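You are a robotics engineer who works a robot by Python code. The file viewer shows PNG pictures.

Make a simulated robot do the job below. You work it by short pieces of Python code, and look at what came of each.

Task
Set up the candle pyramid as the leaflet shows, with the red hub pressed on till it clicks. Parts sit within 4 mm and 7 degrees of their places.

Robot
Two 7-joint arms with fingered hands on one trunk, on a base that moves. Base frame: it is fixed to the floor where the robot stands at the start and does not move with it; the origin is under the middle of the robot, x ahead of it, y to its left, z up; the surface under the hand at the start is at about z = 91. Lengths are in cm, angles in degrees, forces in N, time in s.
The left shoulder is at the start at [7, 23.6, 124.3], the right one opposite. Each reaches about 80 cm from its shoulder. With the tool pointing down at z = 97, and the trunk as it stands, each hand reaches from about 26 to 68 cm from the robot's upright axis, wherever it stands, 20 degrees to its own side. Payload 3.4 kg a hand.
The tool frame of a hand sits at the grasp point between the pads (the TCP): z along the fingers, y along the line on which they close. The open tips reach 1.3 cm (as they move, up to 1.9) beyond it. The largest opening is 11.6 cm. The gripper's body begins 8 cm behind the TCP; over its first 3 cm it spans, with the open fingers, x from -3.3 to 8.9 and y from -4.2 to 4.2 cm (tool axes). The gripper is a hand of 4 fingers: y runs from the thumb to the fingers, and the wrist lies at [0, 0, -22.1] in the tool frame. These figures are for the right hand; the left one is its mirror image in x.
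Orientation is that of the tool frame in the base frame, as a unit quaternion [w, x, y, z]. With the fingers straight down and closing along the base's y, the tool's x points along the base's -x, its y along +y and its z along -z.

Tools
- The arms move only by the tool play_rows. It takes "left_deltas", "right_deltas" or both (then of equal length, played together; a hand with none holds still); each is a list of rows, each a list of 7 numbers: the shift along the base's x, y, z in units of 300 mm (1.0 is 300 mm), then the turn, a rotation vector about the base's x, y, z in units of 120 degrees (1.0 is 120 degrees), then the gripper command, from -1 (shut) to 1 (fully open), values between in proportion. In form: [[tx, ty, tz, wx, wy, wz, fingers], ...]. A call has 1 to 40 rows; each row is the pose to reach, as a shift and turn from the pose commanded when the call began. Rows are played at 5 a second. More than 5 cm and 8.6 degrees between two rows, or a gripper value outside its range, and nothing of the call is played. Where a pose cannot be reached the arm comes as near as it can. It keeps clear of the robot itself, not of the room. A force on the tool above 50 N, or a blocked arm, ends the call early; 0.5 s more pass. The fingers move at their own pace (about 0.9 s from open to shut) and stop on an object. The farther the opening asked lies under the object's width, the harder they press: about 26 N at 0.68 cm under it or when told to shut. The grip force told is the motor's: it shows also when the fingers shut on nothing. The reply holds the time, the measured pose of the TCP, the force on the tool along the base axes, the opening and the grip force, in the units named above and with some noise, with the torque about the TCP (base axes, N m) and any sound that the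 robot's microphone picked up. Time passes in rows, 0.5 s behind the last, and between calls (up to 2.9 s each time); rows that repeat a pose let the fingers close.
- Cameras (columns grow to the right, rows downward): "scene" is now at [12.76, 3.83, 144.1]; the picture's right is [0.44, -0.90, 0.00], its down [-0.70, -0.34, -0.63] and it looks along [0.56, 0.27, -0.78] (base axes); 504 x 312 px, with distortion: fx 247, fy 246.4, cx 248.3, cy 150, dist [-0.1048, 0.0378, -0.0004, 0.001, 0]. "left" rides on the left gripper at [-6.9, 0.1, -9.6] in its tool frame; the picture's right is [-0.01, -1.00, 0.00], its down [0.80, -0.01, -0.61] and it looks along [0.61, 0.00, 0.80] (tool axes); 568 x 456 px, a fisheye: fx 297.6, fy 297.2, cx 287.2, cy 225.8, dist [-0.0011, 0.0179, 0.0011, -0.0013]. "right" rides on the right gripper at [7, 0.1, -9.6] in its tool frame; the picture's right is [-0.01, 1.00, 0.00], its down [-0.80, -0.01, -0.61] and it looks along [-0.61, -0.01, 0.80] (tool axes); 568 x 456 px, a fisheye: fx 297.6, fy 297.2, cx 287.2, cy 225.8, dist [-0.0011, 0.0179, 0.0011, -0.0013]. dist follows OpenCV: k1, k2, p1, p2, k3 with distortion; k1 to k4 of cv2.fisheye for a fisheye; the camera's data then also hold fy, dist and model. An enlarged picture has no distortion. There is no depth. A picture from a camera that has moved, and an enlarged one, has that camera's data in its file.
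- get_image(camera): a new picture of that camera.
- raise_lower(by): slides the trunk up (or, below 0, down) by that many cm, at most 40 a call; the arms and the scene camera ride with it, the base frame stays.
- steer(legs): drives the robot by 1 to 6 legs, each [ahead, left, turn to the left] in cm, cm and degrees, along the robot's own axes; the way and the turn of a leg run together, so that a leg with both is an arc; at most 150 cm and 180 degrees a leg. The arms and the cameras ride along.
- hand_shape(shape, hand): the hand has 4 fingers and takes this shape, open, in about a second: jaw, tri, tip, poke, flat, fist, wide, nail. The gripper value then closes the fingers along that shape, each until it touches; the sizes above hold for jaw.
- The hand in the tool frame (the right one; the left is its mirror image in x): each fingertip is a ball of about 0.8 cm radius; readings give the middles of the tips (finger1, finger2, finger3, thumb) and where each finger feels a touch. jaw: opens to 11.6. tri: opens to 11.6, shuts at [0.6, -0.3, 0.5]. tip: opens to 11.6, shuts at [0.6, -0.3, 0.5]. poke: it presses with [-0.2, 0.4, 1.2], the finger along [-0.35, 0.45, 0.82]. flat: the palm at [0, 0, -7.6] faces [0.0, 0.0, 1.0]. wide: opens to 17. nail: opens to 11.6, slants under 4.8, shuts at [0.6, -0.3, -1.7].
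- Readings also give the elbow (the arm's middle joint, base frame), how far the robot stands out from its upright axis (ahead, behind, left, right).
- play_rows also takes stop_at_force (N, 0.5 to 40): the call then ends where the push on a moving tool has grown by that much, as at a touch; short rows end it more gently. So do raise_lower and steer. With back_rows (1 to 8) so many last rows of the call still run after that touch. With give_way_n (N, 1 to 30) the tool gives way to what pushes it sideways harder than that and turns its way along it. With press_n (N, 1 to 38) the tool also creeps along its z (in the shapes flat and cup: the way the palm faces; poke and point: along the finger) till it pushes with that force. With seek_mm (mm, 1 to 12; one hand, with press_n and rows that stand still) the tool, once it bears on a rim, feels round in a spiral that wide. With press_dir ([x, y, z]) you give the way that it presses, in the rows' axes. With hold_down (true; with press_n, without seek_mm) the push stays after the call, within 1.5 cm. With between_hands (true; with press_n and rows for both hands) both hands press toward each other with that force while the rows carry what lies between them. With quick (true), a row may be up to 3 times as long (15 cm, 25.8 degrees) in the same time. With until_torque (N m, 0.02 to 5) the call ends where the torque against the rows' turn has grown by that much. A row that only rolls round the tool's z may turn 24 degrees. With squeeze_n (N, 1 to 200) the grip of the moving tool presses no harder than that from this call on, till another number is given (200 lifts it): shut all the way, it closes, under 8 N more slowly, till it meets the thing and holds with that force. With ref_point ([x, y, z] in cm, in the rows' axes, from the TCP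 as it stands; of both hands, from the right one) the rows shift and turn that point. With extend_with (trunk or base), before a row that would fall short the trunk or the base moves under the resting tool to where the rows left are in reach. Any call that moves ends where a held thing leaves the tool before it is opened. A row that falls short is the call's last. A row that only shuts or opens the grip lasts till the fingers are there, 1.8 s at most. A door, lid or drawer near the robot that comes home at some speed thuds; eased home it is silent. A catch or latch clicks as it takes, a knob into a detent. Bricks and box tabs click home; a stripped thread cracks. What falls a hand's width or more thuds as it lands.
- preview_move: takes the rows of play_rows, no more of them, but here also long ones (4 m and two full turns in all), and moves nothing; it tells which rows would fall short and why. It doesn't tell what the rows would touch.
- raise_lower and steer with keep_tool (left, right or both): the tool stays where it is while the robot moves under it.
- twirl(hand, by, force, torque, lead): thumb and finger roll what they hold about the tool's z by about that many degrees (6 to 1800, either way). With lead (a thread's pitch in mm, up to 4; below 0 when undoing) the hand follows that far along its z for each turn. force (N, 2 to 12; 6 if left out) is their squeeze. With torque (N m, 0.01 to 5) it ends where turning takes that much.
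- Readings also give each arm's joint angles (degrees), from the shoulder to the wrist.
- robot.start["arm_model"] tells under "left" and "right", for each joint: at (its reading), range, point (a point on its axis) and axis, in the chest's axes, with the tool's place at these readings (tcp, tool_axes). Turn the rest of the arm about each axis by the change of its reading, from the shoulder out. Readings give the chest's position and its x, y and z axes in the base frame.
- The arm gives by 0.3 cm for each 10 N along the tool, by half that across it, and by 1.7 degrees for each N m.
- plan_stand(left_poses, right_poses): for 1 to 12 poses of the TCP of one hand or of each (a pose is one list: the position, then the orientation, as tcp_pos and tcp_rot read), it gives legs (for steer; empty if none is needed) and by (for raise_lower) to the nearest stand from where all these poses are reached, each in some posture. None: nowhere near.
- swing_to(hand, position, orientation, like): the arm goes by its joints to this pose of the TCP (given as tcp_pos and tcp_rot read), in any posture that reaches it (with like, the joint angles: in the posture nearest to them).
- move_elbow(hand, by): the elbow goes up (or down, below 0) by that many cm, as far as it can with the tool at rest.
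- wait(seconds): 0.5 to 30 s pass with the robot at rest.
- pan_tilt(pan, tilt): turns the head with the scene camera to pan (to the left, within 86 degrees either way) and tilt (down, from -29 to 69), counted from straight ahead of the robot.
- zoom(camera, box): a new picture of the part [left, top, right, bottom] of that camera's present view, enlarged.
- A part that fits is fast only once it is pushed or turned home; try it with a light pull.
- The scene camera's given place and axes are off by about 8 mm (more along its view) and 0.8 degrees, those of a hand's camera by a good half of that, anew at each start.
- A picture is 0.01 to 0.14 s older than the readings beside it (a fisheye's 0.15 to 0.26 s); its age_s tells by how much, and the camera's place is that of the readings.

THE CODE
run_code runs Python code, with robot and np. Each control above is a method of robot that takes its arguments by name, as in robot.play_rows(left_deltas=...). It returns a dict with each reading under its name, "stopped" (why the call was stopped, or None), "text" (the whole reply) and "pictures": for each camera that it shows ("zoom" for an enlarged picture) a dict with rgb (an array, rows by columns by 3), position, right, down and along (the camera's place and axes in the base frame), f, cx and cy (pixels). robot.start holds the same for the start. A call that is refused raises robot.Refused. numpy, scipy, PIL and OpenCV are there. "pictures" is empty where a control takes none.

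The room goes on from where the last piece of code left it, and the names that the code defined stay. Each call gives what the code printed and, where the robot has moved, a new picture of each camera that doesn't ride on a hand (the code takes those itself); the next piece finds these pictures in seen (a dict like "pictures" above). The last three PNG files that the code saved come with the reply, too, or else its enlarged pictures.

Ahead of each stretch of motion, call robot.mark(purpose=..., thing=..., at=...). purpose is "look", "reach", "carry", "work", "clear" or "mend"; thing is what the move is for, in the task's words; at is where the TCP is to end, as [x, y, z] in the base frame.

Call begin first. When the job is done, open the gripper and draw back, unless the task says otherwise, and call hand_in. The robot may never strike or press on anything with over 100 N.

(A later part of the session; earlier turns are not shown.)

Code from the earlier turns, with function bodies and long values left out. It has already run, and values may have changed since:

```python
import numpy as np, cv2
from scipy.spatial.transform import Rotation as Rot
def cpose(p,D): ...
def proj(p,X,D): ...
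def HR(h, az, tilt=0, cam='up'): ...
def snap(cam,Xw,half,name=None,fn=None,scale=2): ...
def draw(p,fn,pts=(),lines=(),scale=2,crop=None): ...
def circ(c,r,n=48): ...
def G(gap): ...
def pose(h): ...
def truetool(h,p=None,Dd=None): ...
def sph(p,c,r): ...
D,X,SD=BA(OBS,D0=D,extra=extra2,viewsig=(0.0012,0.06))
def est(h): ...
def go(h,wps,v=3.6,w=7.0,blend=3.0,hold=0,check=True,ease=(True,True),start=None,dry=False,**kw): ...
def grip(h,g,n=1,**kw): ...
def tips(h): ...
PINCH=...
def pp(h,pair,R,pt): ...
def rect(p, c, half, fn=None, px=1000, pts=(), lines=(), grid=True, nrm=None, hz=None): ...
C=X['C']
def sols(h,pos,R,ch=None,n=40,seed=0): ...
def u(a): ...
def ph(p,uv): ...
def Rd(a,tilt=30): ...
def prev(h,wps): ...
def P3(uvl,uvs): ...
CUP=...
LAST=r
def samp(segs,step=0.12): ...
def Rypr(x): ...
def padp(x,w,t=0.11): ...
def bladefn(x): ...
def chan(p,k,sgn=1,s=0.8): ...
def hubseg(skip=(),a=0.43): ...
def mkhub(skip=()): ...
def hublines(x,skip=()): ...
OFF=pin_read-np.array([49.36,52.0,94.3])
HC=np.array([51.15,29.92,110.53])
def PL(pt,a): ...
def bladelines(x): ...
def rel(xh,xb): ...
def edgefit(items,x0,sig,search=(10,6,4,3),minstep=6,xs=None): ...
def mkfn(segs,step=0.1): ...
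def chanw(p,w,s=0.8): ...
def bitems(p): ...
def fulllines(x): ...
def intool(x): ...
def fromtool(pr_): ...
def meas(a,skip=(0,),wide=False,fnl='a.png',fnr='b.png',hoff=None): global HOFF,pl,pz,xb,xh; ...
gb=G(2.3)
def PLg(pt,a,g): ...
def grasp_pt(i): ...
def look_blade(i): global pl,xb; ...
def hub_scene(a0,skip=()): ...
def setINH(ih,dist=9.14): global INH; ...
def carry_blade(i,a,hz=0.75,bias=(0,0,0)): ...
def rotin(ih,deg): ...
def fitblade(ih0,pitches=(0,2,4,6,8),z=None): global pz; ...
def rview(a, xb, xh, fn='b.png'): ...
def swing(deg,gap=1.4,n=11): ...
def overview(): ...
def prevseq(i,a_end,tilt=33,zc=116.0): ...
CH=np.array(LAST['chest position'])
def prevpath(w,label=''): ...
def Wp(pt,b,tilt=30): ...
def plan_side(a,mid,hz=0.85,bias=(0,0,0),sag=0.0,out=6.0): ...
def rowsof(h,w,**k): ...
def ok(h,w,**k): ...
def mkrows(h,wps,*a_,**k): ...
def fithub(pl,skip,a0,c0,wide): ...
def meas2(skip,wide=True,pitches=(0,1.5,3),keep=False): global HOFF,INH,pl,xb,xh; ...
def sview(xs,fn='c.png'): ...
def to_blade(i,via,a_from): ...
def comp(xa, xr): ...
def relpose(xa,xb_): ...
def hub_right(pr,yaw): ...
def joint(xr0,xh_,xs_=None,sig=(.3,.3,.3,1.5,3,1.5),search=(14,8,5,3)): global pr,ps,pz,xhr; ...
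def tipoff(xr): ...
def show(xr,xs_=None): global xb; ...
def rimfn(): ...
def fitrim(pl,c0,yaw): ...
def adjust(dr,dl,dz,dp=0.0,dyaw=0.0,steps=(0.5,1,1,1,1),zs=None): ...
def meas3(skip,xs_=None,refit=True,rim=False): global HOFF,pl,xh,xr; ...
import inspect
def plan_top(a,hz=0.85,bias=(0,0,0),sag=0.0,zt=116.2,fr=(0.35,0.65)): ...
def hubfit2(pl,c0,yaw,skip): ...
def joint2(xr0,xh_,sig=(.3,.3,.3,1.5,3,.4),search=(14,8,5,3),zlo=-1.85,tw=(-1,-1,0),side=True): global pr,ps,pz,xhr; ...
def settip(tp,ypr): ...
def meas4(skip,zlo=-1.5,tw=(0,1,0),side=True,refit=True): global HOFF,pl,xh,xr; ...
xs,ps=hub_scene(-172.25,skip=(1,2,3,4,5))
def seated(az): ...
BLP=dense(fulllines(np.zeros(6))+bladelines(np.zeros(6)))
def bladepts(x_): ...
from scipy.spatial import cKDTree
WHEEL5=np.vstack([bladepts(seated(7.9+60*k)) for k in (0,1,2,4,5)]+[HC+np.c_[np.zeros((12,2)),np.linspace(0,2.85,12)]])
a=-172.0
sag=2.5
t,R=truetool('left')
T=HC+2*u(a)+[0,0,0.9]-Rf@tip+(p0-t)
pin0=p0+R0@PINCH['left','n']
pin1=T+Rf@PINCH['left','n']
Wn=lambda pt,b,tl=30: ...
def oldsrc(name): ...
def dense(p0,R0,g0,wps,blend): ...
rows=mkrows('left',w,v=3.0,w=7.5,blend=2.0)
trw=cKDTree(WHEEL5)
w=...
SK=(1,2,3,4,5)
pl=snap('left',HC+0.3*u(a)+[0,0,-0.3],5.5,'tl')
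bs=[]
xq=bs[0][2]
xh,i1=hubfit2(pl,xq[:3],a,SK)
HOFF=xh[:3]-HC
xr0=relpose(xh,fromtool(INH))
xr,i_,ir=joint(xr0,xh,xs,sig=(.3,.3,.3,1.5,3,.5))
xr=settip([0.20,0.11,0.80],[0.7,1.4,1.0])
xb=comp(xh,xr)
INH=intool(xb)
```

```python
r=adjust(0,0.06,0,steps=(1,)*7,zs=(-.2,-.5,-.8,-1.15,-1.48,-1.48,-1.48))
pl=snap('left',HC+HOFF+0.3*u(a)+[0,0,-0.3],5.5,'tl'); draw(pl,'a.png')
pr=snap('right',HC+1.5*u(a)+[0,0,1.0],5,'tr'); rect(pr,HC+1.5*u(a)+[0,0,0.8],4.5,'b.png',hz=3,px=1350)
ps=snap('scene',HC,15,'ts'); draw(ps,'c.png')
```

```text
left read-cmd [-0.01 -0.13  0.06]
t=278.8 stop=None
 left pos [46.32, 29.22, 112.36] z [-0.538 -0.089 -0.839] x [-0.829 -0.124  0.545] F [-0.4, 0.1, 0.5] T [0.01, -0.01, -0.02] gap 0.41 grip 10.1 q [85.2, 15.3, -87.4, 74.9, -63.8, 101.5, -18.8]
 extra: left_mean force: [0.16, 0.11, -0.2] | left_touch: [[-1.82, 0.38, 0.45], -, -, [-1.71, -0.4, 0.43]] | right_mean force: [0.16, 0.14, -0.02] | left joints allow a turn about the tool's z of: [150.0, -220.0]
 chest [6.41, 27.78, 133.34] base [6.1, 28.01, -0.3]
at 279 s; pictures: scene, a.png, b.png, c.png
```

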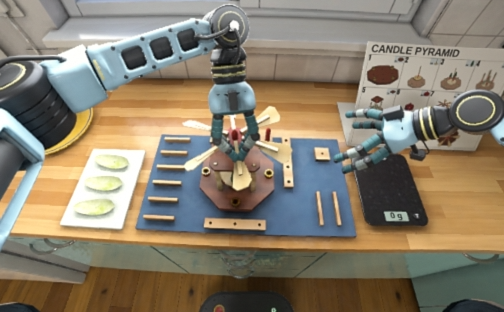

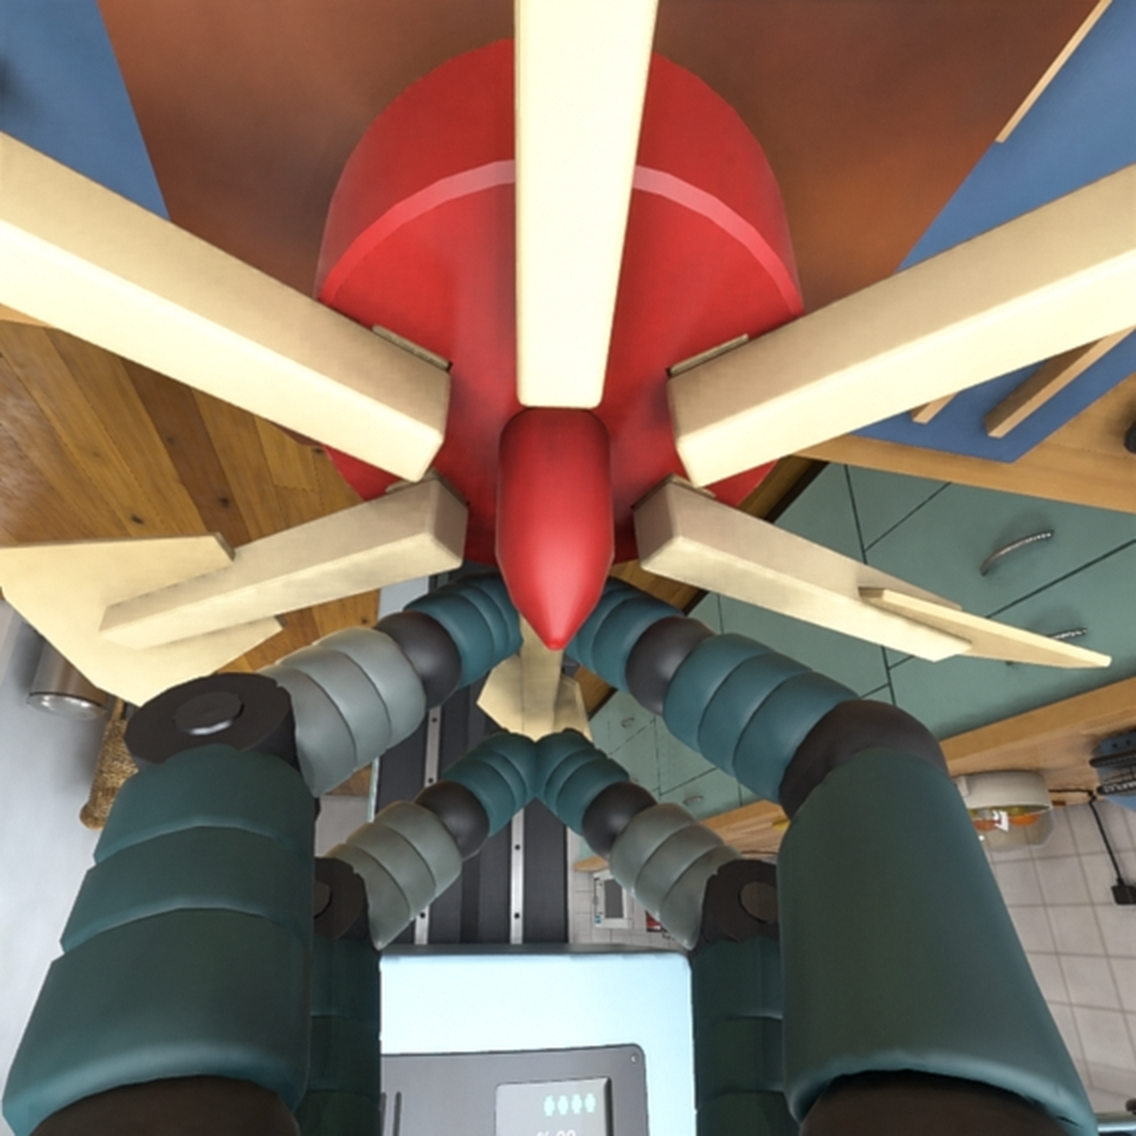

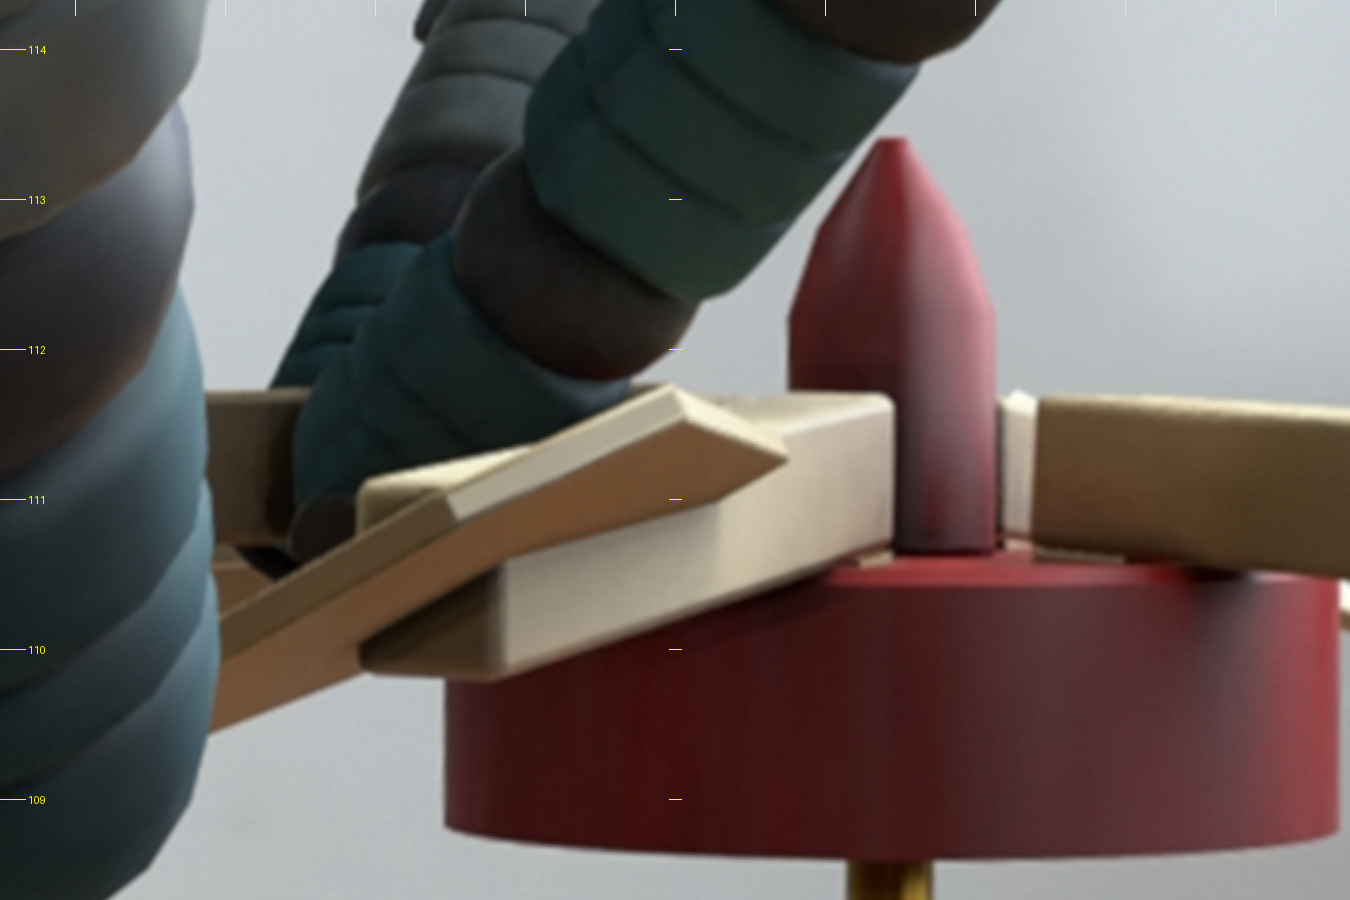

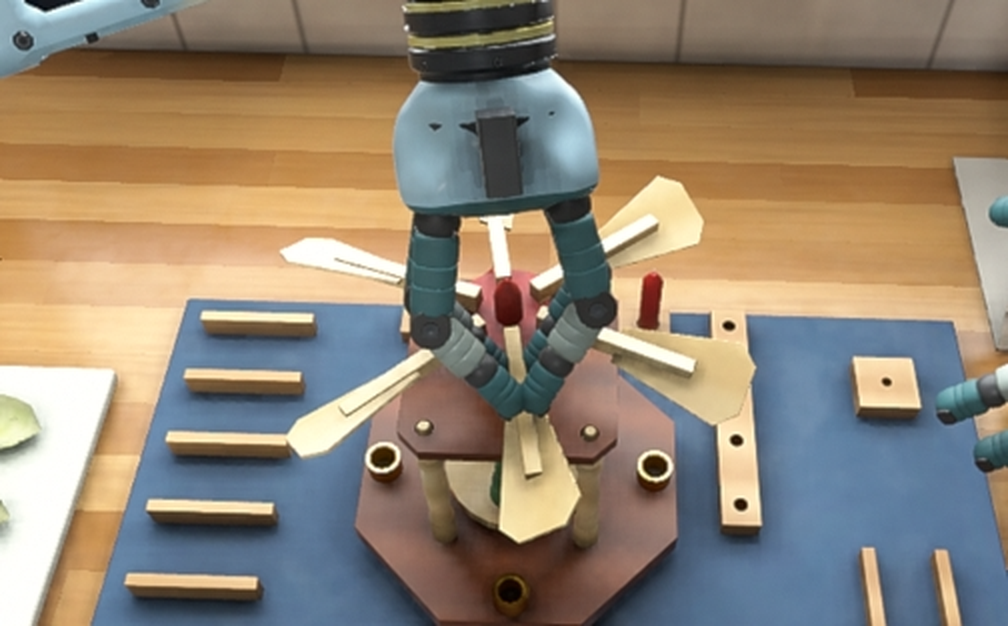

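```python
import cv2
from PIL import Image,ImageDraw
def planeview(p,o,e1,e2,r1,r2,fn,s=45):
    U,V=np.meshgrid(np.arange(r1[0],r1[1],1/s),np.arange(r2[0],r2[1],1/s))
    Xw=o+U[...,None]*e1+V[...,None]*e2; q=proj(p,Xw.reshape(-1,3),D).reshape(*U.shape,2).astype(np.float32)
    im=Image.fromarray(cv2.remap(np.ascontiguousarray(p['rgb']).astype(np.uint8),q[...,0],q[...,1],cv2.INTER_CUBIC)); d=ImageDraw.Draw(im)
    for k in range(int(np.ceil(r1[0])),int(r1[1])+1,2):
        d.text(((k-r1[0])*s+2,2),str(k),fill='yellow')
        for j in range(int(np.ceil(r2[0])),int(r2[1])+1,2):
            x_,y_=(k-r1[0])*s,(j-r2[0])*s; d.line([x_-3,y_,x_+3,y_],fill='yellow'); d.line([x_,y_-3,x_,y_+3],fill='yellow')
    for j in range(int(np.ceil(r2[0])),int(r2[1])+1,2): d.text((2,(j-r2[0])*s+2),str(j),fill='yellow')
    im.save(fn)
tL,RL=truetool('left')
pr=snap('right',tL-11*RL[:,2],17,'tr'); planeview(pr,tL,-RL[:,0],RL[:,2],(-10,12),(-28,4),'a.png',s=40)
ps=snap('scene',tL-11*RL[:,2],16,'ts'); planeview(ps,tL+1.9*RL[:,0],-RL[:,1],RL[:,2],(-8,8),(-28,4),'b.png',s=40)
tR,RR=truetool('right')
ps=snap('scene',tR-11*RR[:,2],17,'ts'); draw(ps,'c.png')
print(RL.round(2),cpose(pr,D)[1],RL.T@(cpose(pr,D)[1]-tL),RL.T@(cpose(ps,D)[1]-tL),RR.T@(cpose(ps,D)[1]-tR))
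```

```text
[[-0.83 -0.15 -0.54]
 [-0.12  0.99 -0.09]
 [ 0.55 -0.   -0.84]] [ 46.17557892  -5.89702669 111.54951992] [  4.09993322 -34.73176381   3.67148561] [ 44.85479248   2.25275293 -18.83350669] [-35.6495044   38.60497213 -24.58541886]
at 279 s; pictures: a.png, b.png, c.png
```

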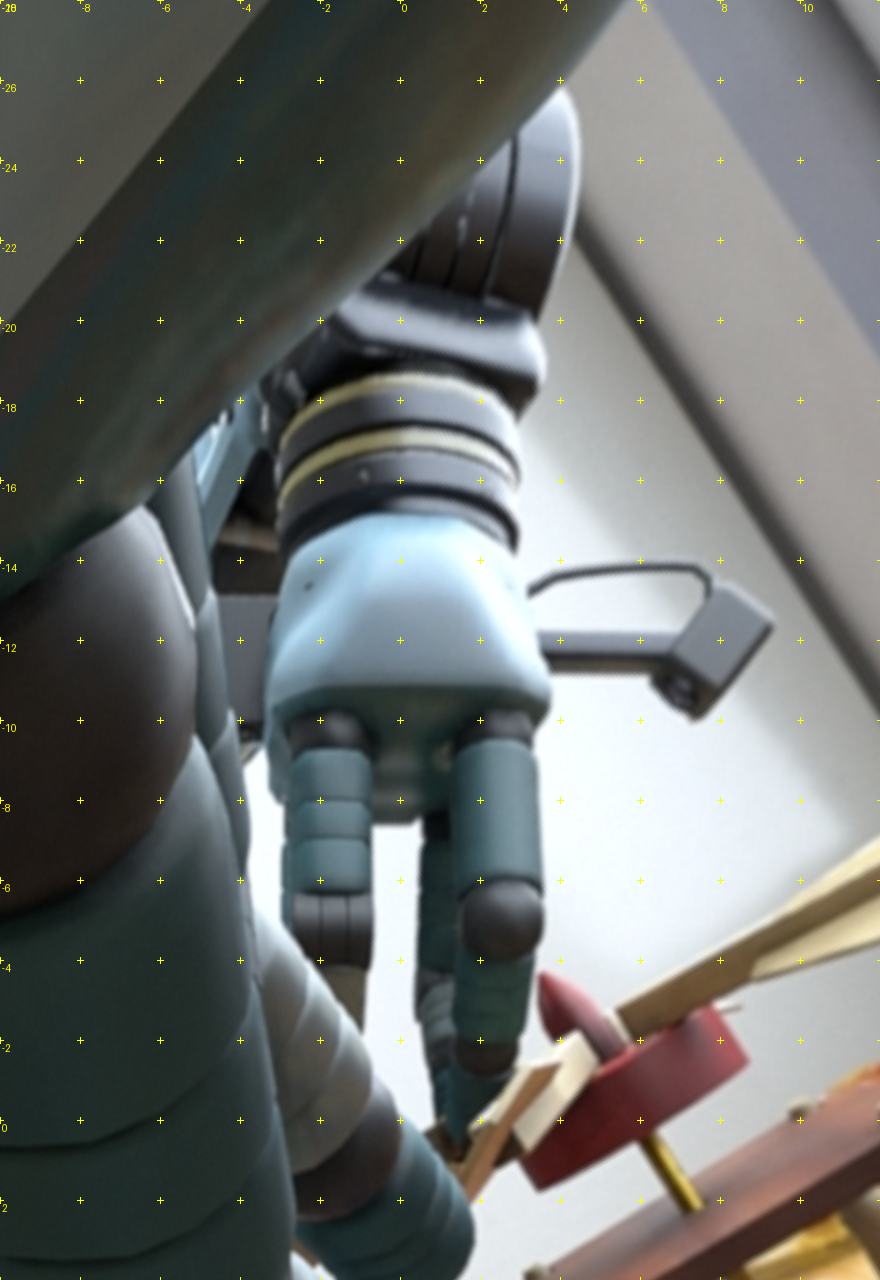

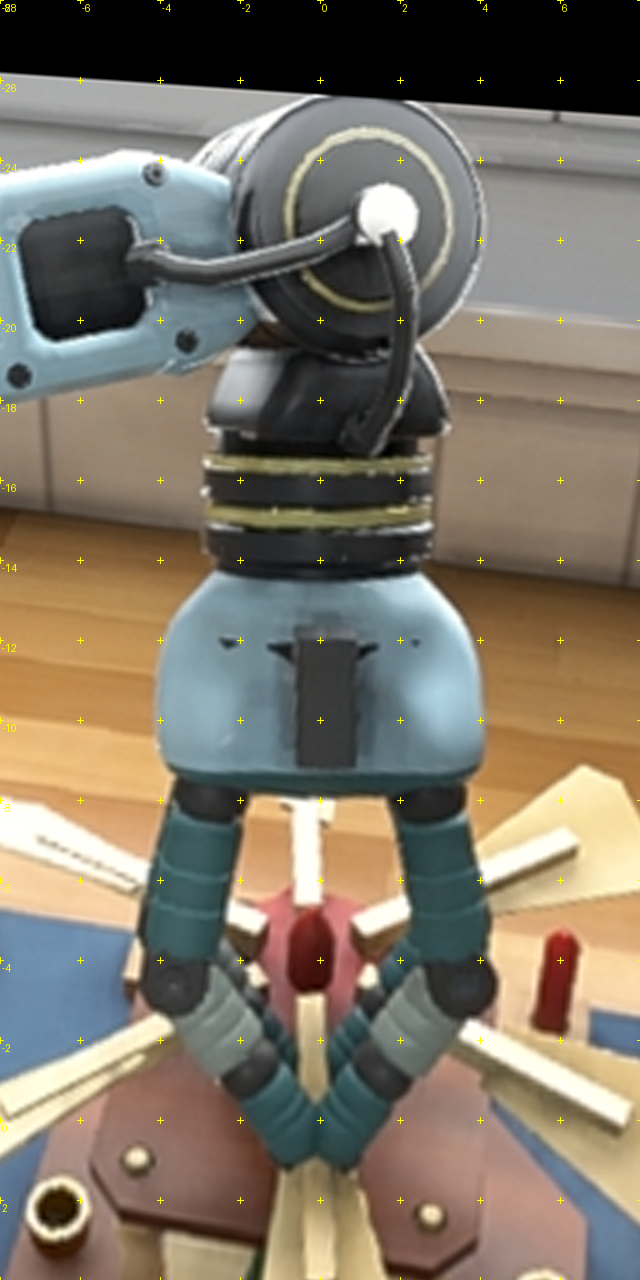

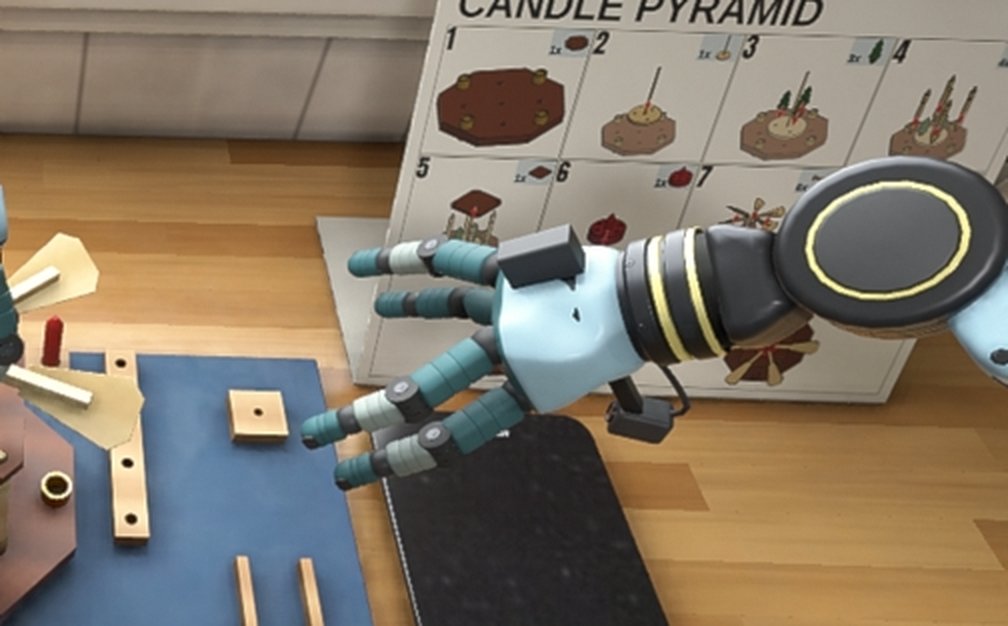

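```python
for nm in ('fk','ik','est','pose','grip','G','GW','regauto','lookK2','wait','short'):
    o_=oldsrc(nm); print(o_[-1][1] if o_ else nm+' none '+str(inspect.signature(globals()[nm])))
print(CH,LAST['chest'] if 'chest' in LAST else [k for k in LAST], PINCH, OFF, CUP, {k:X[k].round(2).tolist() for k in X if k[0] in 'WB'})
print(robot.start['arm_model']['left'])
print(HR('right',-90,50,'down').round(2),HR('left',90,50,'down').round(2))
```

```text
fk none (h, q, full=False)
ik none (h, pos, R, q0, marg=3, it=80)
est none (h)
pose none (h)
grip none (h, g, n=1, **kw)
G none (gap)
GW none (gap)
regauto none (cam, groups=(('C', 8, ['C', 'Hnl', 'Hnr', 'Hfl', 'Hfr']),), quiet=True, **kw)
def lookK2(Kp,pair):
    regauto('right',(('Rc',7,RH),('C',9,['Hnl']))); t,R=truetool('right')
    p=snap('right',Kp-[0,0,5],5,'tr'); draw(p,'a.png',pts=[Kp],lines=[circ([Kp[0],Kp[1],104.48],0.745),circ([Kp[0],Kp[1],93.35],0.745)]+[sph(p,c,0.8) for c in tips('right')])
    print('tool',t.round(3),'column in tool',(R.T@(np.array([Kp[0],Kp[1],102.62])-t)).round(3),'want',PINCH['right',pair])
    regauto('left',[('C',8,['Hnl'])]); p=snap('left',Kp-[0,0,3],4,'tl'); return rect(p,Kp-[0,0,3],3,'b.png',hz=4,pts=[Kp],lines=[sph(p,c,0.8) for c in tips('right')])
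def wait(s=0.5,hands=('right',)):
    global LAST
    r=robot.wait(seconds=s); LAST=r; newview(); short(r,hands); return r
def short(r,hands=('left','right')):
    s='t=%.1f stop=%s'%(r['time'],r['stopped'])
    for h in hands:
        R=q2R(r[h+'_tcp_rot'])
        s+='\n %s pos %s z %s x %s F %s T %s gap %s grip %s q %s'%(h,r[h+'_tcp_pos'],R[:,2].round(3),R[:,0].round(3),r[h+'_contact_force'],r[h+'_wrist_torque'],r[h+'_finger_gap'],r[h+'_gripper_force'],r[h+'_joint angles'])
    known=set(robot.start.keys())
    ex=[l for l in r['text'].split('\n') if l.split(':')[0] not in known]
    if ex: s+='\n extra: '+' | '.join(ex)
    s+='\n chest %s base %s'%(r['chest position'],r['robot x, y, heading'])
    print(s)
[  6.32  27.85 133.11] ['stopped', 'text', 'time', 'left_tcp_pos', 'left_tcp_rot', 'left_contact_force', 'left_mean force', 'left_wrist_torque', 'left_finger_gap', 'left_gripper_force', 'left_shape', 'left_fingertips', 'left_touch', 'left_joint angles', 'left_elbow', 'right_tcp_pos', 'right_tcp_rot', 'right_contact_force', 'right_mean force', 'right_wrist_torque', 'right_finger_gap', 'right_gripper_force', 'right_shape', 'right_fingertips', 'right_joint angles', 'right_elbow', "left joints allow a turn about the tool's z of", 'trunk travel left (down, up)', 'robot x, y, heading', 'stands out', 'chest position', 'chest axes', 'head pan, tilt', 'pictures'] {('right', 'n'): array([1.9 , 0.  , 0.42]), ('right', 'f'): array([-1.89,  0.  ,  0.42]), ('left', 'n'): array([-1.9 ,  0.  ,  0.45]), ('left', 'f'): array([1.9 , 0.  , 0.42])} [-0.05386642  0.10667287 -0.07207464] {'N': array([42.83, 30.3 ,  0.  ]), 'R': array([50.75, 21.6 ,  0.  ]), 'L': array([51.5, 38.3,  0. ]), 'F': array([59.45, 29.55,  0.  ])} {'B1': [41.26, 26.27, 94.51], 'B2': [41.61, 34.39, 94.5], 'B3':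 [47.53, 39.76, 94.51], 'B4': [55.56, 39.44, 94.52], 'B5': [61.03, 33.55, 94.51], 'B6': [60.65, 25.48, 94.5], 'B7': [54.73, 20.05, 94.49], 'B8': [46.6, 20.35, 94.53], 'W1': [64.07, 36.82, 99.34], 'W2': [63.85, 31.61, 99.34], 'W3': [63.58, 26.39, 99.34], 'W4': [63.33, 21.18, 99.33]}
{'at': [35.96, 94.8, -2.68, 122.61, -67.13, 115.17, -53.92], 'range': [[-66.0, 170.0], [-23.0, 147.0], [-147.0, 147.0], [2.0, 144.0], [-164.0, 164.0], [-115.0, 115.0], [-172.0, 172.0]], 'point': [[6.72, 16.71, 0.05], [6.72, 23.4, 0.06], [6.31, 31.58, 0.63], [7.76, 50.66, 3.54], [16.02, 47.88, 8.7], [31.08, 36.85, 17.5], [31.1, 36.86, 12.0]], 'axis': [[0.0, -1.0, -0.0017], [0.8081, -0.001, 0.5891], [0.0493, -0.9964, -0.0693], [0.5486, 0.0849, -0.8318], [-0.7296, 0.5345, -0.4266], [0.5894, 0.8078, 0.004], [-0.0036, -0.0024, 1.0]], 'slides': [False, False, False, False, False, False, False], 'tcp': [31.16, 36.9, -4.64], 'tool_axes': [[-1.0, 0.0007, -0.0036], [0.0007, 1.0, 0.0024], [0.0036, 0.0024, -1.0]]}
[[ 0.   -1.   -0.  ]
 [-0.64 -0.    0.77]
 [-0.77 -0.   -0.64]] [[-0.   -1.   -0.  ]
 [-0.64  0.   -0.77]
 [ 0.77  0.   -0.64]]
at 279 s; pictures: none, as the robot has not moved
```

```python
def k_hand(h,gap):
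    s=1 if h=='right' else -1; S=[]; ty=gap/2+0.8
    for fx in (1.9,-1.9):
        for sy in (1,-1):
            J=np.array([[fx,sy*2.7,-8.2],[fx,sy*(3.55+0.33*(ty-0.5)),-3.5],[fx,sy*(1.8+0.72*(ty-0.5)),-1.3],[fx,sy*ty,0.45]]); rr=[1.0,1.0,0.88,0.82]
            for i in range(3):
                for t_ in np.linspace(0,1,6): S.append([*(J[i]+(J[i+1]-J[i])*t_),rr[i]+(rr[i+1]-rr[i])*t_,0 if (i==2 and fx*s<0) else 1 if fx*s<0 else 2])
    for z_ in (-9.6,-11,-12.2):
        for x_ in (-1.9,0,1.9):
            for y_ in (-2.8,-1,1,2.8): S.append([x_,y_*(1 if z_>-12 else .8),z_,1.5,3])
    for z_ in (-9.7,-11,-12.3): S.append([-s*4.4,0,z_,1.05,4])
    for x_ in (4.5,6): S.append([s*x_,0,-11.5,0.8,5])
    S+=[[s*7.3,0,-10.4,1.35,5],[s*8.0,0,-11.6,1.5,5],[s*6.5,0,-13.6,0.5,5]]
    for z_ in (-14,-15.5,-17,-18.5): S.append([0,0,z_,3.15,6])
    S.append([0,0,-22.1,5.4,7])
    return np.array(S)
K_N=['tipf','fingf','fingn','palm','block','cam','neck','wrist','arm']
def k_cyl(c,r,z0,z1,cap=True):
    th=np.linspace(0,2*np.pi,max(12,int(r*25)),endpoint=False); zs=np.arange(z0,z1+1e-6,0.2)
    o=[np.c_[c[0]+r*np.cos(th),c[1]+r*np.sin(th),np.full(len(th),z_)] for z_ in list(zs)+[z1]]
    if cap: o+=[np.c_[c[0]+q*np.cos(th),c[1]+q*np.sin(th),np.full(len(th),z1)] for q in np.arange(0,r,0.25)]
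    return np.vstack(o)
def k_box(c,hx,hy,z0,z1,yaw=-2.6,cut=None):
    xs_,ys_,zs_=np.meshgrid(np.linspace(-hx,hx,int(hx*8)+1),np.linspace(-hy,hy,int(hy*8)+1),[z0,(z0+z1)/2,z1]); Q=np.c_[xs_.ravel(),ys_.ravel(),zs_.ravel()]
    if cut: Q=Q[abs(Q[:,0])+abs(Q[:,1])<cut]
    return Q@Rot.from_euler('z',yaw,degrees=True).as_matrix().T+[c[0],c[1],0]
K_ENV={'wheel':np.vstack([bladepts(seated(8+60*k)) for k in range(6)]+[k_cyl(HC,3,108.7,110.5),k_cyl(HC,.7,110.5,113.3)]),
 'roof':k_box(C,5.6,5.6,105.55,106.35,cut=10.3),'col':np.vstack([k_cyl(X[n],0.78,94.5,107) for n in ('Hfr','Hnr','Hfl','Hnl')]),
 'base':k_box(C,9.75,9.75,92.5,94.5,cut=13.8),'table':k_cyl(C,4.8,95,100.5),'cups':np.vstack([k_cyl(CUP[n],1.15,94.5,96,False) for n in CUP]),
 'rack':k_box((X['W1']+X['W4'])/2,1.2,10.3,92,93.6),'colrack':k_box([52,16,0],10,1.2,92,93.35),'treerack':k_box([38,30,0],1.2,7,92,93.4),
 'leaflet':np.array([[59+t_,y_,92+z_] for t_ in (0,3,6,9) for y_ in np.arange(-30,-2.4,.5) for z_ in np.arange(0,22,.5)])}
for n in ('W1','W2','W3','W4'): K_ENV[n]=k_cyl(X[n],0.69,93.6,99.2)
for n in CUP: K_ENV['c'+n]=k_cyl(CUP[n],0.69,96,101.5)
K_T={n:cKDTree(v) for n,v in K_ENV.items()}
K_FIX=['wheel','roof','col','base','table','cups','rack','colrack','treerack','leaflet']
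def k_clear(h,T_,R_,gap,extra_=(),elbow=None,full=False):
    S=k_hand(h,gap); Q=S[:,:3]@R_.T+T_; rr=S[:,3]; tg=S[:,4].astype(int)
    if elbow is not None:
        wv=T_-22.1*R_[:,2]; Q=np.vstack([Q,wv+(elbow-wv)*np.linspace(.15,1,10)[:,None]]); rr=np.r_[rr,np.linspace(4,6,10)]; tg=np.r_[tg,[8]*10]
    out=[]
    for n in K_FIX+list(extra_):
        d=K_T[n].query(Q)[0]-rr; i=d.argmin(); out.append((round(d[i],2),n,K_N[tg[i]]))
    d=Q[:,2]-rr-91.9; i=d.argmin(); out.append((round(d[i],2),'mat',K_N[tg[i]]))
    out.sort(); return out[:4] if full else out[0]
def k_pose(h,pt,az,th): R_=HR(h,az,th,'down'); return pp(h,'f',R_,pt),R_
def k_table(h,xy,zs,azs,ths,extra_,gap=2.8):
    for az in azs:
        print(az,' | '.join('%d: %.1f %s/%s'%(th,*min(k_clear(h,*k_pose(h,[xy[0],xy[1],z_],az,th),gap,extra_) for z_ in zs)) for th in ths))
print('F left'); k_table('left',CUP['F'],(99.75,101.8),range(30,80,5),(45,52,60),['cL'])
print('F right'); k_table('right',CUP['F'],(99.75,101.8),range(-80,-35,5),(45,52,60),['cR'])
print('N right'); k_table('right',CUP['N'],(99.75,101.8),range(-170,-110,10),(45,52,60),[])
print('R right'); k_table('right',CUP['R'],(99.75,101.8),range(-130,-50,10),(45,52,60),[])
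print('L left'); k_table('left',CUP['L'],(99.75,101.8),range(50,130,10),(45,52,60),[])
```

```text
F left
30 45: -0.1 wheel/block | 52: 1.1 wheel/block | 60: 1.0 cups/fingn
35 45: -0.2 wheel/block | 52: 1.0 wheel/block | 60: 1.0 cups/fingn
40 45: -0.2 wheel/block | 52: 1.0 wheel/block | 60: 1.0 cups/fingn
45 45: -0.1 wheel/block | 52: 1.1 wheel/block | 60: 1.0 cups/fingn
50 45: 0.1 wheel/block | 52: 0.9 col/fingf | 60: 1.0 cups/fingn
55 45: 0.2 roof/fingf | 52: 0.6 col/fingf | 60: 0.7 col/fingf
60 45: -0.0 col/fingf | 52: 0.2 col/fingf | 60: 0.3 col/fingf
65 45: -0.4 roof/fingf | 52: -0.3 col/fingf | 60: -0.1 col/fingf
70 45: -0.7 col/fingf | 52: -0.7 col/fingf | 60: -0.5 col/fingf
75 45: -0.8 col/fingf | 52: -0.9 col/fingf | 60: -0.9 col/fingf
F right
-80 45: -1.4 wheel/palm | 52: -0.9 col/fingf | 60: -0.9 col/fingf
-75 45: -0.9 wheel/palm | 52: -0.7 col/fingf | 60: -0.5 col/fingf
-70 45: -0.4 roof/fingf | 52: -0.2 col/fingf | 60: -0.1 col/fingf
-65 45: -0.0 col/fingf | 52: 0.2 col/fingf | 60: 0.3 col/fingf
-60 45: 0.2 roof/fingf | 52: 0.6 col/fingf | 60: 0.7 col/fingf
-55 45: 0.5 roof/fingf | 52: 0.9 col/fingf | 60: 1.0 cups/fingn
-50 45: 0.8 roof/fingf | 52: 1.2 table/tipf | 60: 1.0 cups/fingn
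-45 45: 1.2 roof/fingf | 52: 1.4 cups/fingn | 60: 1.0 cups/fingn
-40 45: 1.6 table/tipf | 52: 1.4 cups/fingn | 60: 1.0 cups/fingn
N right
-170 45: 0.4 wheel/block | 52: 1.3 wheel/block | 60: 1.0 cups/fingn
-160 45: 0.1 wheel/block | 52: 1.2 wheel/block | 60: 1.0 cups/fingn
-150 45: -0.1 wheel/block | 52: 1.1 wheel/block | 60: 1.0 cups/fingn
-140 45: -0.2 wheel/block | 52: 1.0 wheel/block | 60: 1.0 cups/fingn
-130 45: 0.1 wheel/block | 52: 0.9 col/fingf | 60: 1.0 cups/fingn
-120 45: -0.0 col/fingf | 52: 0.2 col/fingf | 60: 0.3 col/fingf
R right
-130 45: -0.2 wheel/block | 52: 0.9 wheel/block | 60: 1.0 cups/fingn
-120 45: 0.4 wheel/block | 52: 1.4 cups/fingn | 60: 1.0 cups/fingn
-110 45: 1.1 wheel/block | 52: 1.4 cups/fingn | 60: 1.0 cups/fingn
-100 45: 1.7 cups/fingn | 52: 1.4 cups/fingn | 60: 1.0 cups/fingn
-90 45: 1.7 cups/fingn | 52: 1.4 cups/fingn | 60: 1.0 cups/fingn
-80 45: 1.7 cups/fingn | 52: 1.4 cups/fingn | 60: 0.8 leaflet/wrist
-70 45: 1.7 cups/fingn | 52: 1.2 leaflet/wrist | 60: -0.4 leaflet/wrist
-60 45: 1.6 wheel/palm | 52: 1.4 cups/fingn | 60: 1.0 cups/fingn
L left
50 45: -0.1 wheel/block | 52: 1.0 wheel/block | 60: 1.0 cups/fingn
60 45: 0.5 wheel/block | 52: 1.4 cups/fingn | 60: 1.0 cups/fingn
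70 45: 1.2 wheel/block | 52: 1.4 cups/fingn | 60: 1.0 cups/fingn
80 45: 1.7 cups/fingn | 52: 1.4 cups/fingn | 60: 1.0 cups/fingn
90 45: 1.7 cups/fingn | 52: 1.4 cups/fingn | 60: 1.0 cups/fingn
100 45: 1.7 cups/fingn | 52: 1.4 cups/fingn | 60: 1.0 cups/fingn
110 45: 1.7 cups/fingn | 52: 1.4 cups/fingn | 60: 1.0 cups/fingn
120 45: 1.6 wheel/palm | 52: 1.4 cups/fingn | 60: 1.0 cups/fingn
at 279 s; pictures: none, as the robot has not moved
```

```python
WS=['W1','W2','W3','W4']
print('W4 right'); k_table('right',X['W4'],(97.45,101.7),range(-130,-59,10),(46,50,54),['W1','W2','W3'])
print('W3 right'); k_table('right',X['W3'],(97.45,101.7),range(-120,-49,10),(46,50,54),['W1','W2','cR'])
print('W1 left'); k_table('left',X['W1'],(97.45,101.7),range(60,131,10),(46,50,54),['W4','W2','W3'])
print('W2 left'); k_table('left',X['W2'],(97.45,101.7),range(60,121,10),(46,50,54),['W3','cF'])
print('N left'); k_table('left',CUP['N'],(99.75,101.8),range(120,171,10),(46,50,54),[])
ch0=np.array([6.41,27.78,133.34])
def k_ik(h,xy,z,az,th,dz=0,n=24):
    s_=sols(h,*k_pose(h,[xy[0],xy[1],z],az,th),ch=ch0+[0,0,dz],n=n)
    A_=[x for x in s_ if x[1][5]>0][:1]; B_=[x for x in s_ if x[1][5]<=0][:1]; return A_+B_
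for dz in (0,-13):
    print('trunk',dz)
    for lab,h,xy,z,az in [('W4','right',X['W4'],97.45,-100),('R','right',CUP['R'],99.75,-100),('W3','right',X['W3'],97.45,-90),('F','right',CUP['F'],99.75,-57),('N','right',CUP['N'],99.75,-130),('W1','left',X['W1'],97.45,100),('N','left',CUP['N'],99.75,130),('W2','left',X['W2'],97.45,90),('L','left',CUP['L'],99.75,90),('F','left',CUP['F'],99.75,55)]:
        print(lab,h,az,k_ik(h,xy,z,az,50,dz))
print(LAST['stands out'])
```

```text
W4 right
-130 46: 0.6 rack/fingn | 50: 0.4 rack/fingn | 54: 0.2 rack/fingn
-120 46: 0.6 rack/fingn | 50: 0.3 rack/fingn | 54: 0.1 rack/fingn
-110 46: 0.5 rack/fingn | 50: 0.2 rack/fingn | 54: 0.0 rack/fingn
-100 46: 0.5 rack/fingn | 50: 0.2 leaflet/wrist | 54: -0.7 leaflet/wrist
-90 46: 0.6 rack/fingn | 50: -0.0 leaflet/wrist | 54: -0.8 leaflet/wrist
-80 46: 0.5 rack/fingn | 50: 0.3 rack/fingn | 54: -0.6 leaflet/wrist
-70 46: 0.5 rack/fingn | 50: 0.3 rack/fingn | 54: 0.1 rack/fingn
-60 46: 0.6 rack/fingn | 50: 0.4 rack/fingn | 54: 0.1 rack/fingn
W3 right
-120 46: -0.9 wheel/palm | 50: -0.8 wheel/palm | 54: -0.7 base/fingn
-110 46: -0.9 wheel/palm | 50: -0.4 wheel/palm | 54: -0.5 base/fingn
-100 46: 0.3 wheel/palm | 50: 0.2 base/fingn | 54: 0.1 base/fingn
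-90 46: 0.6 rack/fingn | 50: 0.5 rack/fingn | 54: 0.4 rack/fingn
-80 46: 0.3 rack/fingn | 50: 0.2 rack/fingn | 54: 0.1 rack/fingn
-70 46: 0.3 rack/fingn | 50: 0.1 rack/fingn | 54: -0.1 rack/fingn
-60 46: 0.3 rack/fingn | 50: 0.1 rack/fingn | 54: -0.0 rack/fingn
-50 46: 0.3 rack/fingn | 50: 0.1 rack/fingn | 54: -0.1 rack/fingn
W1 left
60 46: 0.6 rack/fingn | 50: 0.3 rack/fingn | 54: 0.1 rack/fingn
70 46: 0.5 rack/fingn | 50: 0.2 rack/fingn | 54: 0.0 rack/fingn
80 46: 0.5 rack/fingn | 50: 0.3 rack/fingn | 54: 0.2 rack/fingn
90 46: 0.6 rack/fingn | 50: 0.5 rack/fingn | 54: 0.4 rack/fingn
100 46: 0.5 rack/fingn | 50: 0.3 rack/fingn | 54: 0.1 rack/fingn
110 46: 0.5 rack/fingn | 50: 0.3 rack/fingn | 54: 0.0 rack/fingn
120 46: 0.4 wheel/palm | 50: 0.4 rack/fingn | 54: 0.1 rack/fingn
130 46: -0.8 wheel/palm | 50: -0.1 wheel/palm | 54: 0.2 rack/fingn
W2 left
60 46: 0.3 rack/fingn | 50: 0.1 rack/fingn | 54: -0.1 rack/fingn
70 46: 0.3 rack/fingn | 50: 0.1 rack/fingn | 54: -0.0 rack/fingn
80 46: 0.4 rack/fingn | 50: 0.3 rack/fingn | 54: 0.2 rack/fingn
90 46: 0.1 base/fingn | 50: -0.0 base/fingn | 54: -0.1 base/fingn
100 46: -0.4 base/fingn | 50: -0.6 base/fingn | 54: -0.7 base/fingn
110 46: -0.6 base/fingn | 50: -0.7 base/fingn | 54: -0.7 base/fingn
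120 46: -1.6 wheel/neck | 50: -1.4 wheel/neck | 54: -0.8 wheel/palm
N left
120 46: 0.3 roof/fingf | 50: 0.5 col/fingf | 54: 0.6 col/fingf
130 46: 0.9 roof/fingf | 50: 1.2 roof/fingf | 54: 1.2 table/tipf
140 46: 1.6 table/tipf | 50: 1.4 cups/fingn | 54: 1.3 cups/fingn
150 46: 1.7 cups/fingn | 50: 1.4 cups/fingn | 54: 1.3 cups/fingn
160 46: 1.7 cups/fingn | 50: 1.4 cups/fingn | 54: 1.3 cups/fingn
170 46: 1.4 wheel/block | 50: 1.4 cups/fingn | 54: 1.3 cups/fingn
trunk 0
W4 right -100 [(56, [56, 33, -75, 63, -63, 50, 13]), (9, [38, 23, -37, 63, 85, -67, -163])]
R right -100 [(40, [46, 55, -74, 104, -78, 37, 35]), (28, [21, 45, -42, 104, 86, -54, -144])]
W3 right -90 [(42, [71, 19, -103, 45, -31, 52, -5]), (4, [84, -19, 143, 45, -81, -74, 141])]
F right -57 []
N right -130 [(14, [39, 46, -88, 130, 4, -48, -40])]
W1 left 100 [(57, [55, 34, -72, 59, -61, 54, 9]), (5, [39, 24, -36, 59, 88, -68, -167])]
N left 130 [(4, [-5, 46, -43, 134, -160, 45, 100]), (10, [46, 59, -95, 134, 3, -39, -35])]
W2 left 90 [(42, [71, 22, -103, 44, -31, 55, -7]), (5, [84, -16, 142, 44, -81, -76, 140])]
L left 90 [(51, [41, 54, -63, 93, -68, 55, 14]), (10, [23, 43, -35, 93, 95, -69, -162])]
F left 55 []
trunk -13
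W4 right -100 [(61, [69, 43, -76, 80, -64, 54, 31]), (27, [43, 26, -31, 80, 82, -78, -145])]
R right -100 [(27, [73, 63, -85, 117, -71, 42, 48]), (27, [18, 27, -14, 117, 73, -88, -130])]
W3 right -90 [(53, [72, 30, -78, 66, -60, 61, 21]), (18, [51, 17, -35, 66, 83, -82, -154])]
F right -57 [(19, [88, 0, -118, 21, -16, 92, -18]), (4, [91, -17, 143, 21, -99, -101, 149])]
N right -130 []
W1 left 100 [(57, [67, 44, -73, 77, -63, 58, 27]), (23, [44, 28, -30, 76, 85, -79, -149])]
N left 130 []
W2 left 90 [(51, [71, 32, -75, 65, -60, 64, 19]), (15, [51, 20, -34, 65, 85, -84, -157])]
L left 90 [(38, [88, 64, -101, 106, -47, 50, 20]), (27, [30, 46, -26, 106, 97, -80, -145])]
F left 55 [(19, [88, 3, -121, 21, -14, 96, -22]), (4, [91, -13, 143, 21, -100, -105, 145])]
[58.2, 26.3, 34.4, 57.2]
at 279 s; pictures: none, as the robot has not moved
```

```python
def k_rowsposes(h,rows,start=None,sub=3):
    t0,R0_=truetool(h) if start is None else start
    A_=np.vstack([np.zeros(6),np.array(rows)[:,:6]]); out=[]
    for i in range(len(rows)):
        for s in np.arange(1,sub+1)/sub:
            v=A_[i]+(A_[i+1]-A_[i])*s; out.append((i,t0+30*v[:3],Rot.from_rotvec(v[3:]*120,degrees=True).as_matrix()@R0_))
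    return out
def k_check(h,rows,gap,extra_,start=None,candle=False,lim=2.0):
    res={}
    for i,t_,R_ in k_rowsposes(h,rows,start):
        c=k_clear(h,t_,R_,gap,extra_)
        if candle:
            pn=t_+R_@PINCH[h,'f']; Q=k_cyl(pn,0.69,pn[2]-5.3,pn[2]+1.5,False)
            for n in K_FIX+list(extra_):
                if n=='rack' and i<4: continue
                d=K_T[n].query(Q)[0].min()
                if d<c[0]: c=(round(d,2),n,'candle')
        if i not in res or c[0]<res[i][0]: res[i]=c
    print(len(rows),'rows;',' | '.join('%d: %.1f %s/%s'%(i,*c) for i,c in res.items() if c[0]<lim))
def k_w(h,pt,az,th,g): return (*k_pose(h,pt,az,th),g)
def k_at(xy,z,az=0,d=0): return np.array([xy[0],xy[1],z])+d*u(az)
gc_=G(2.8); TH=46
p0,R0=pose('left')
wl=[(p0+[0,0,3.9],R0,gb),k_w('left',[52,44,117.5],50,36,gb),k_w('left',[62,47,108],92,44,gc_),k_w('left',k_at(X['W1'],98,98,4.5),98,TH,gc_),k_w('left',k_at(X['W1'],97.5),98,TH,gc_)]
rows=mkrows('left',wl,v=3.0,w=8.0,blend=2.5,g0=gb); k_check('left',rows,2.5,WS); print(robot.preview_move(left_deltas=rows)['text'])
st_=k_pose('left',k_at(X['W1'],97.5),98,TH)
wc=[k_w('left',k_at(X['W1'],100.6),98,TH,-1),k_w('left',[58,41.3,101.6],94,TH,-1),k_w('left',k_at(CUP['L'],101.9),90,TH,-1)]
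rows2=mkrows('left',wc,v=2.2,w=7.0,blend=2.0,start=st_,g0=-1); k_check('left',rows2,1.4,WS[1:],start=st_,candle=True,lim=3)
```

```text
20 rows; 0: 0.0 wheel/fingn | 1: 0.7 wheel/fingn | 2: 1.3 wheel/fingn | 3: 1.1 wheel/fingn | 17: 1.7 W1/tipf | 18: 0.6 W1/tipf | 19: 0.3 rack/fingn
every row is in reach
left fingertips at the last pose, as now bent (base frame): [[62.8, 39.5, 94.7], [63.5, 36.9, 97.5], [64.6, 37.0, 97.5], [64.6, 39.7, 94.9]]
11 rows; 0: 0.5 rack/fingn | 1: 1.2 rack/fingn | 2: 2.5 rack/fingn | 4: 2.4 rack/candle | 5: 2.8 base/candle | 6: 2.0 base/candle | 7: 1.8 cups/candle | 8: 0.6 cups/candle | 9: 0.6 cups/candle | 10: 0.6 cups/candle
at 279 s; pictures: scene
```

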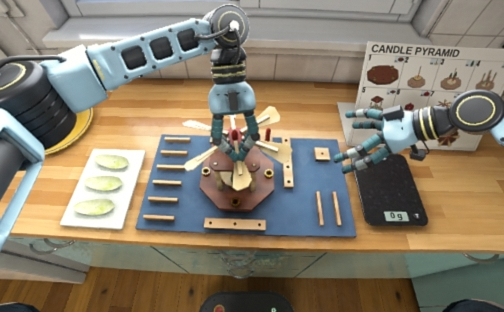

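```python
robot.mark(purpose="clear", thing="blade", at=(p0+[0,0,3.9]).round(1).tolist())
grip('left',gb,n=1)
wl=[(p0+[0,0,4.3],R0,gb),k_w('left',[52,44,117.7],50,36,gb),k_w('left',[62,47,108],92,44,gc_),k_w('left',k_at(X['W1'],98.2,98,4.5),98,TH,gc_),k_w('left',k_at(X['W1'],97.55)+[-0.1,0.1,0],98,TH,gc_)]
robot.mark(purpose="reach", thing="candle", at=wl[-1][0].round(1).tolist())
r=go('left',wl,v=3.0,w=8.0,blend=2.5,hold=3)
t,R=truetool('left'); print('candle in tool',(R.T@(k_at(X['W1'],97.5)-t)).round(2),r['left_fingertips'],r['left_elbow'])
pl=snap('left',k_at(X['W1'],96.5),4.5,'tl'); draw(pl,'a.png',pts=[X['W1']],lines=[circ(k_at(X['W1'],z_),0.685) for z_ in (93.6,97.9)]+[sph(pl,c,0.8) for c in tips('left')])
pr=snap('right',k_at(X['W1'],96.5),5,'tr'); rect(pr,k_at(X['W1'],96.5),4,'b.png',hz=4,pts=[X['W1']],lines=[sph(pr,c,0.8) for c in tips('left')])
ps=snap('scene',HC+[0,0,-4],15,'ts'); draw(ps,'c.png')
```

```text
left read-cmd [-0.01 -0.12  0.07]
t=279.9 stop=None
 left pos [46.32, 29.23, 112.37] z [-0.538 -0.089 -0.839] x [-0.829 -0.124  0.545] F [-0.4, 0.1, 0.0] T [0.01, 0.02, 0.0] gap 2.19 grip 0.2 q [85.2, 15.3, -87.4, 74.9, -63.8, 101.5, -18.8]
 extra: left_mean force: [-0.25, -0.05, -0.18] | right_mean force: [-0.15, 0.0, -0.09] | left joints allow a turn about the tool's z of: [150.0, -220.0]
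 chest [6.41, 27.79, 133.34] base [6.1, 28.01, -0.3]
  left read-cmd [ 0.18  0.08 -0.07]
t=284.6 stop=None
 left pos [63.94, 38.72, 96.33] z [ 0.094 -0.712 -0.696] x [ 0.1   -0.689  0.718] F [0.4, 0.1, 0.1] T [0.02, 0.01, 0.03] gap 2.69 grip 0.1 q [63.5, 34.3, -84.5, 59.2, -55.6, 52.6, 9.6]
 extra: left_mean force: [-0.12, -0.04, 0.15] | right_mean force: [-0.13, -0.24, 0.32] | left joints allow a turn about the tool's z of: [180.0, -190.0]
 chest [6.28, 27.83, 133.17] base [6.1, 28.01, -0.3]
candle in tool [2.36 0.07 0.67] [[-1.93, 2.25, 0.51], [1.93, 2.2, 0.47], [1.93, -2.22, 0.43], [-1.79, -2.26, 0.53]] [34.88, 64.56, 122.42]
at 285 s; pictures: scene, a.png, b.png, c.png
```

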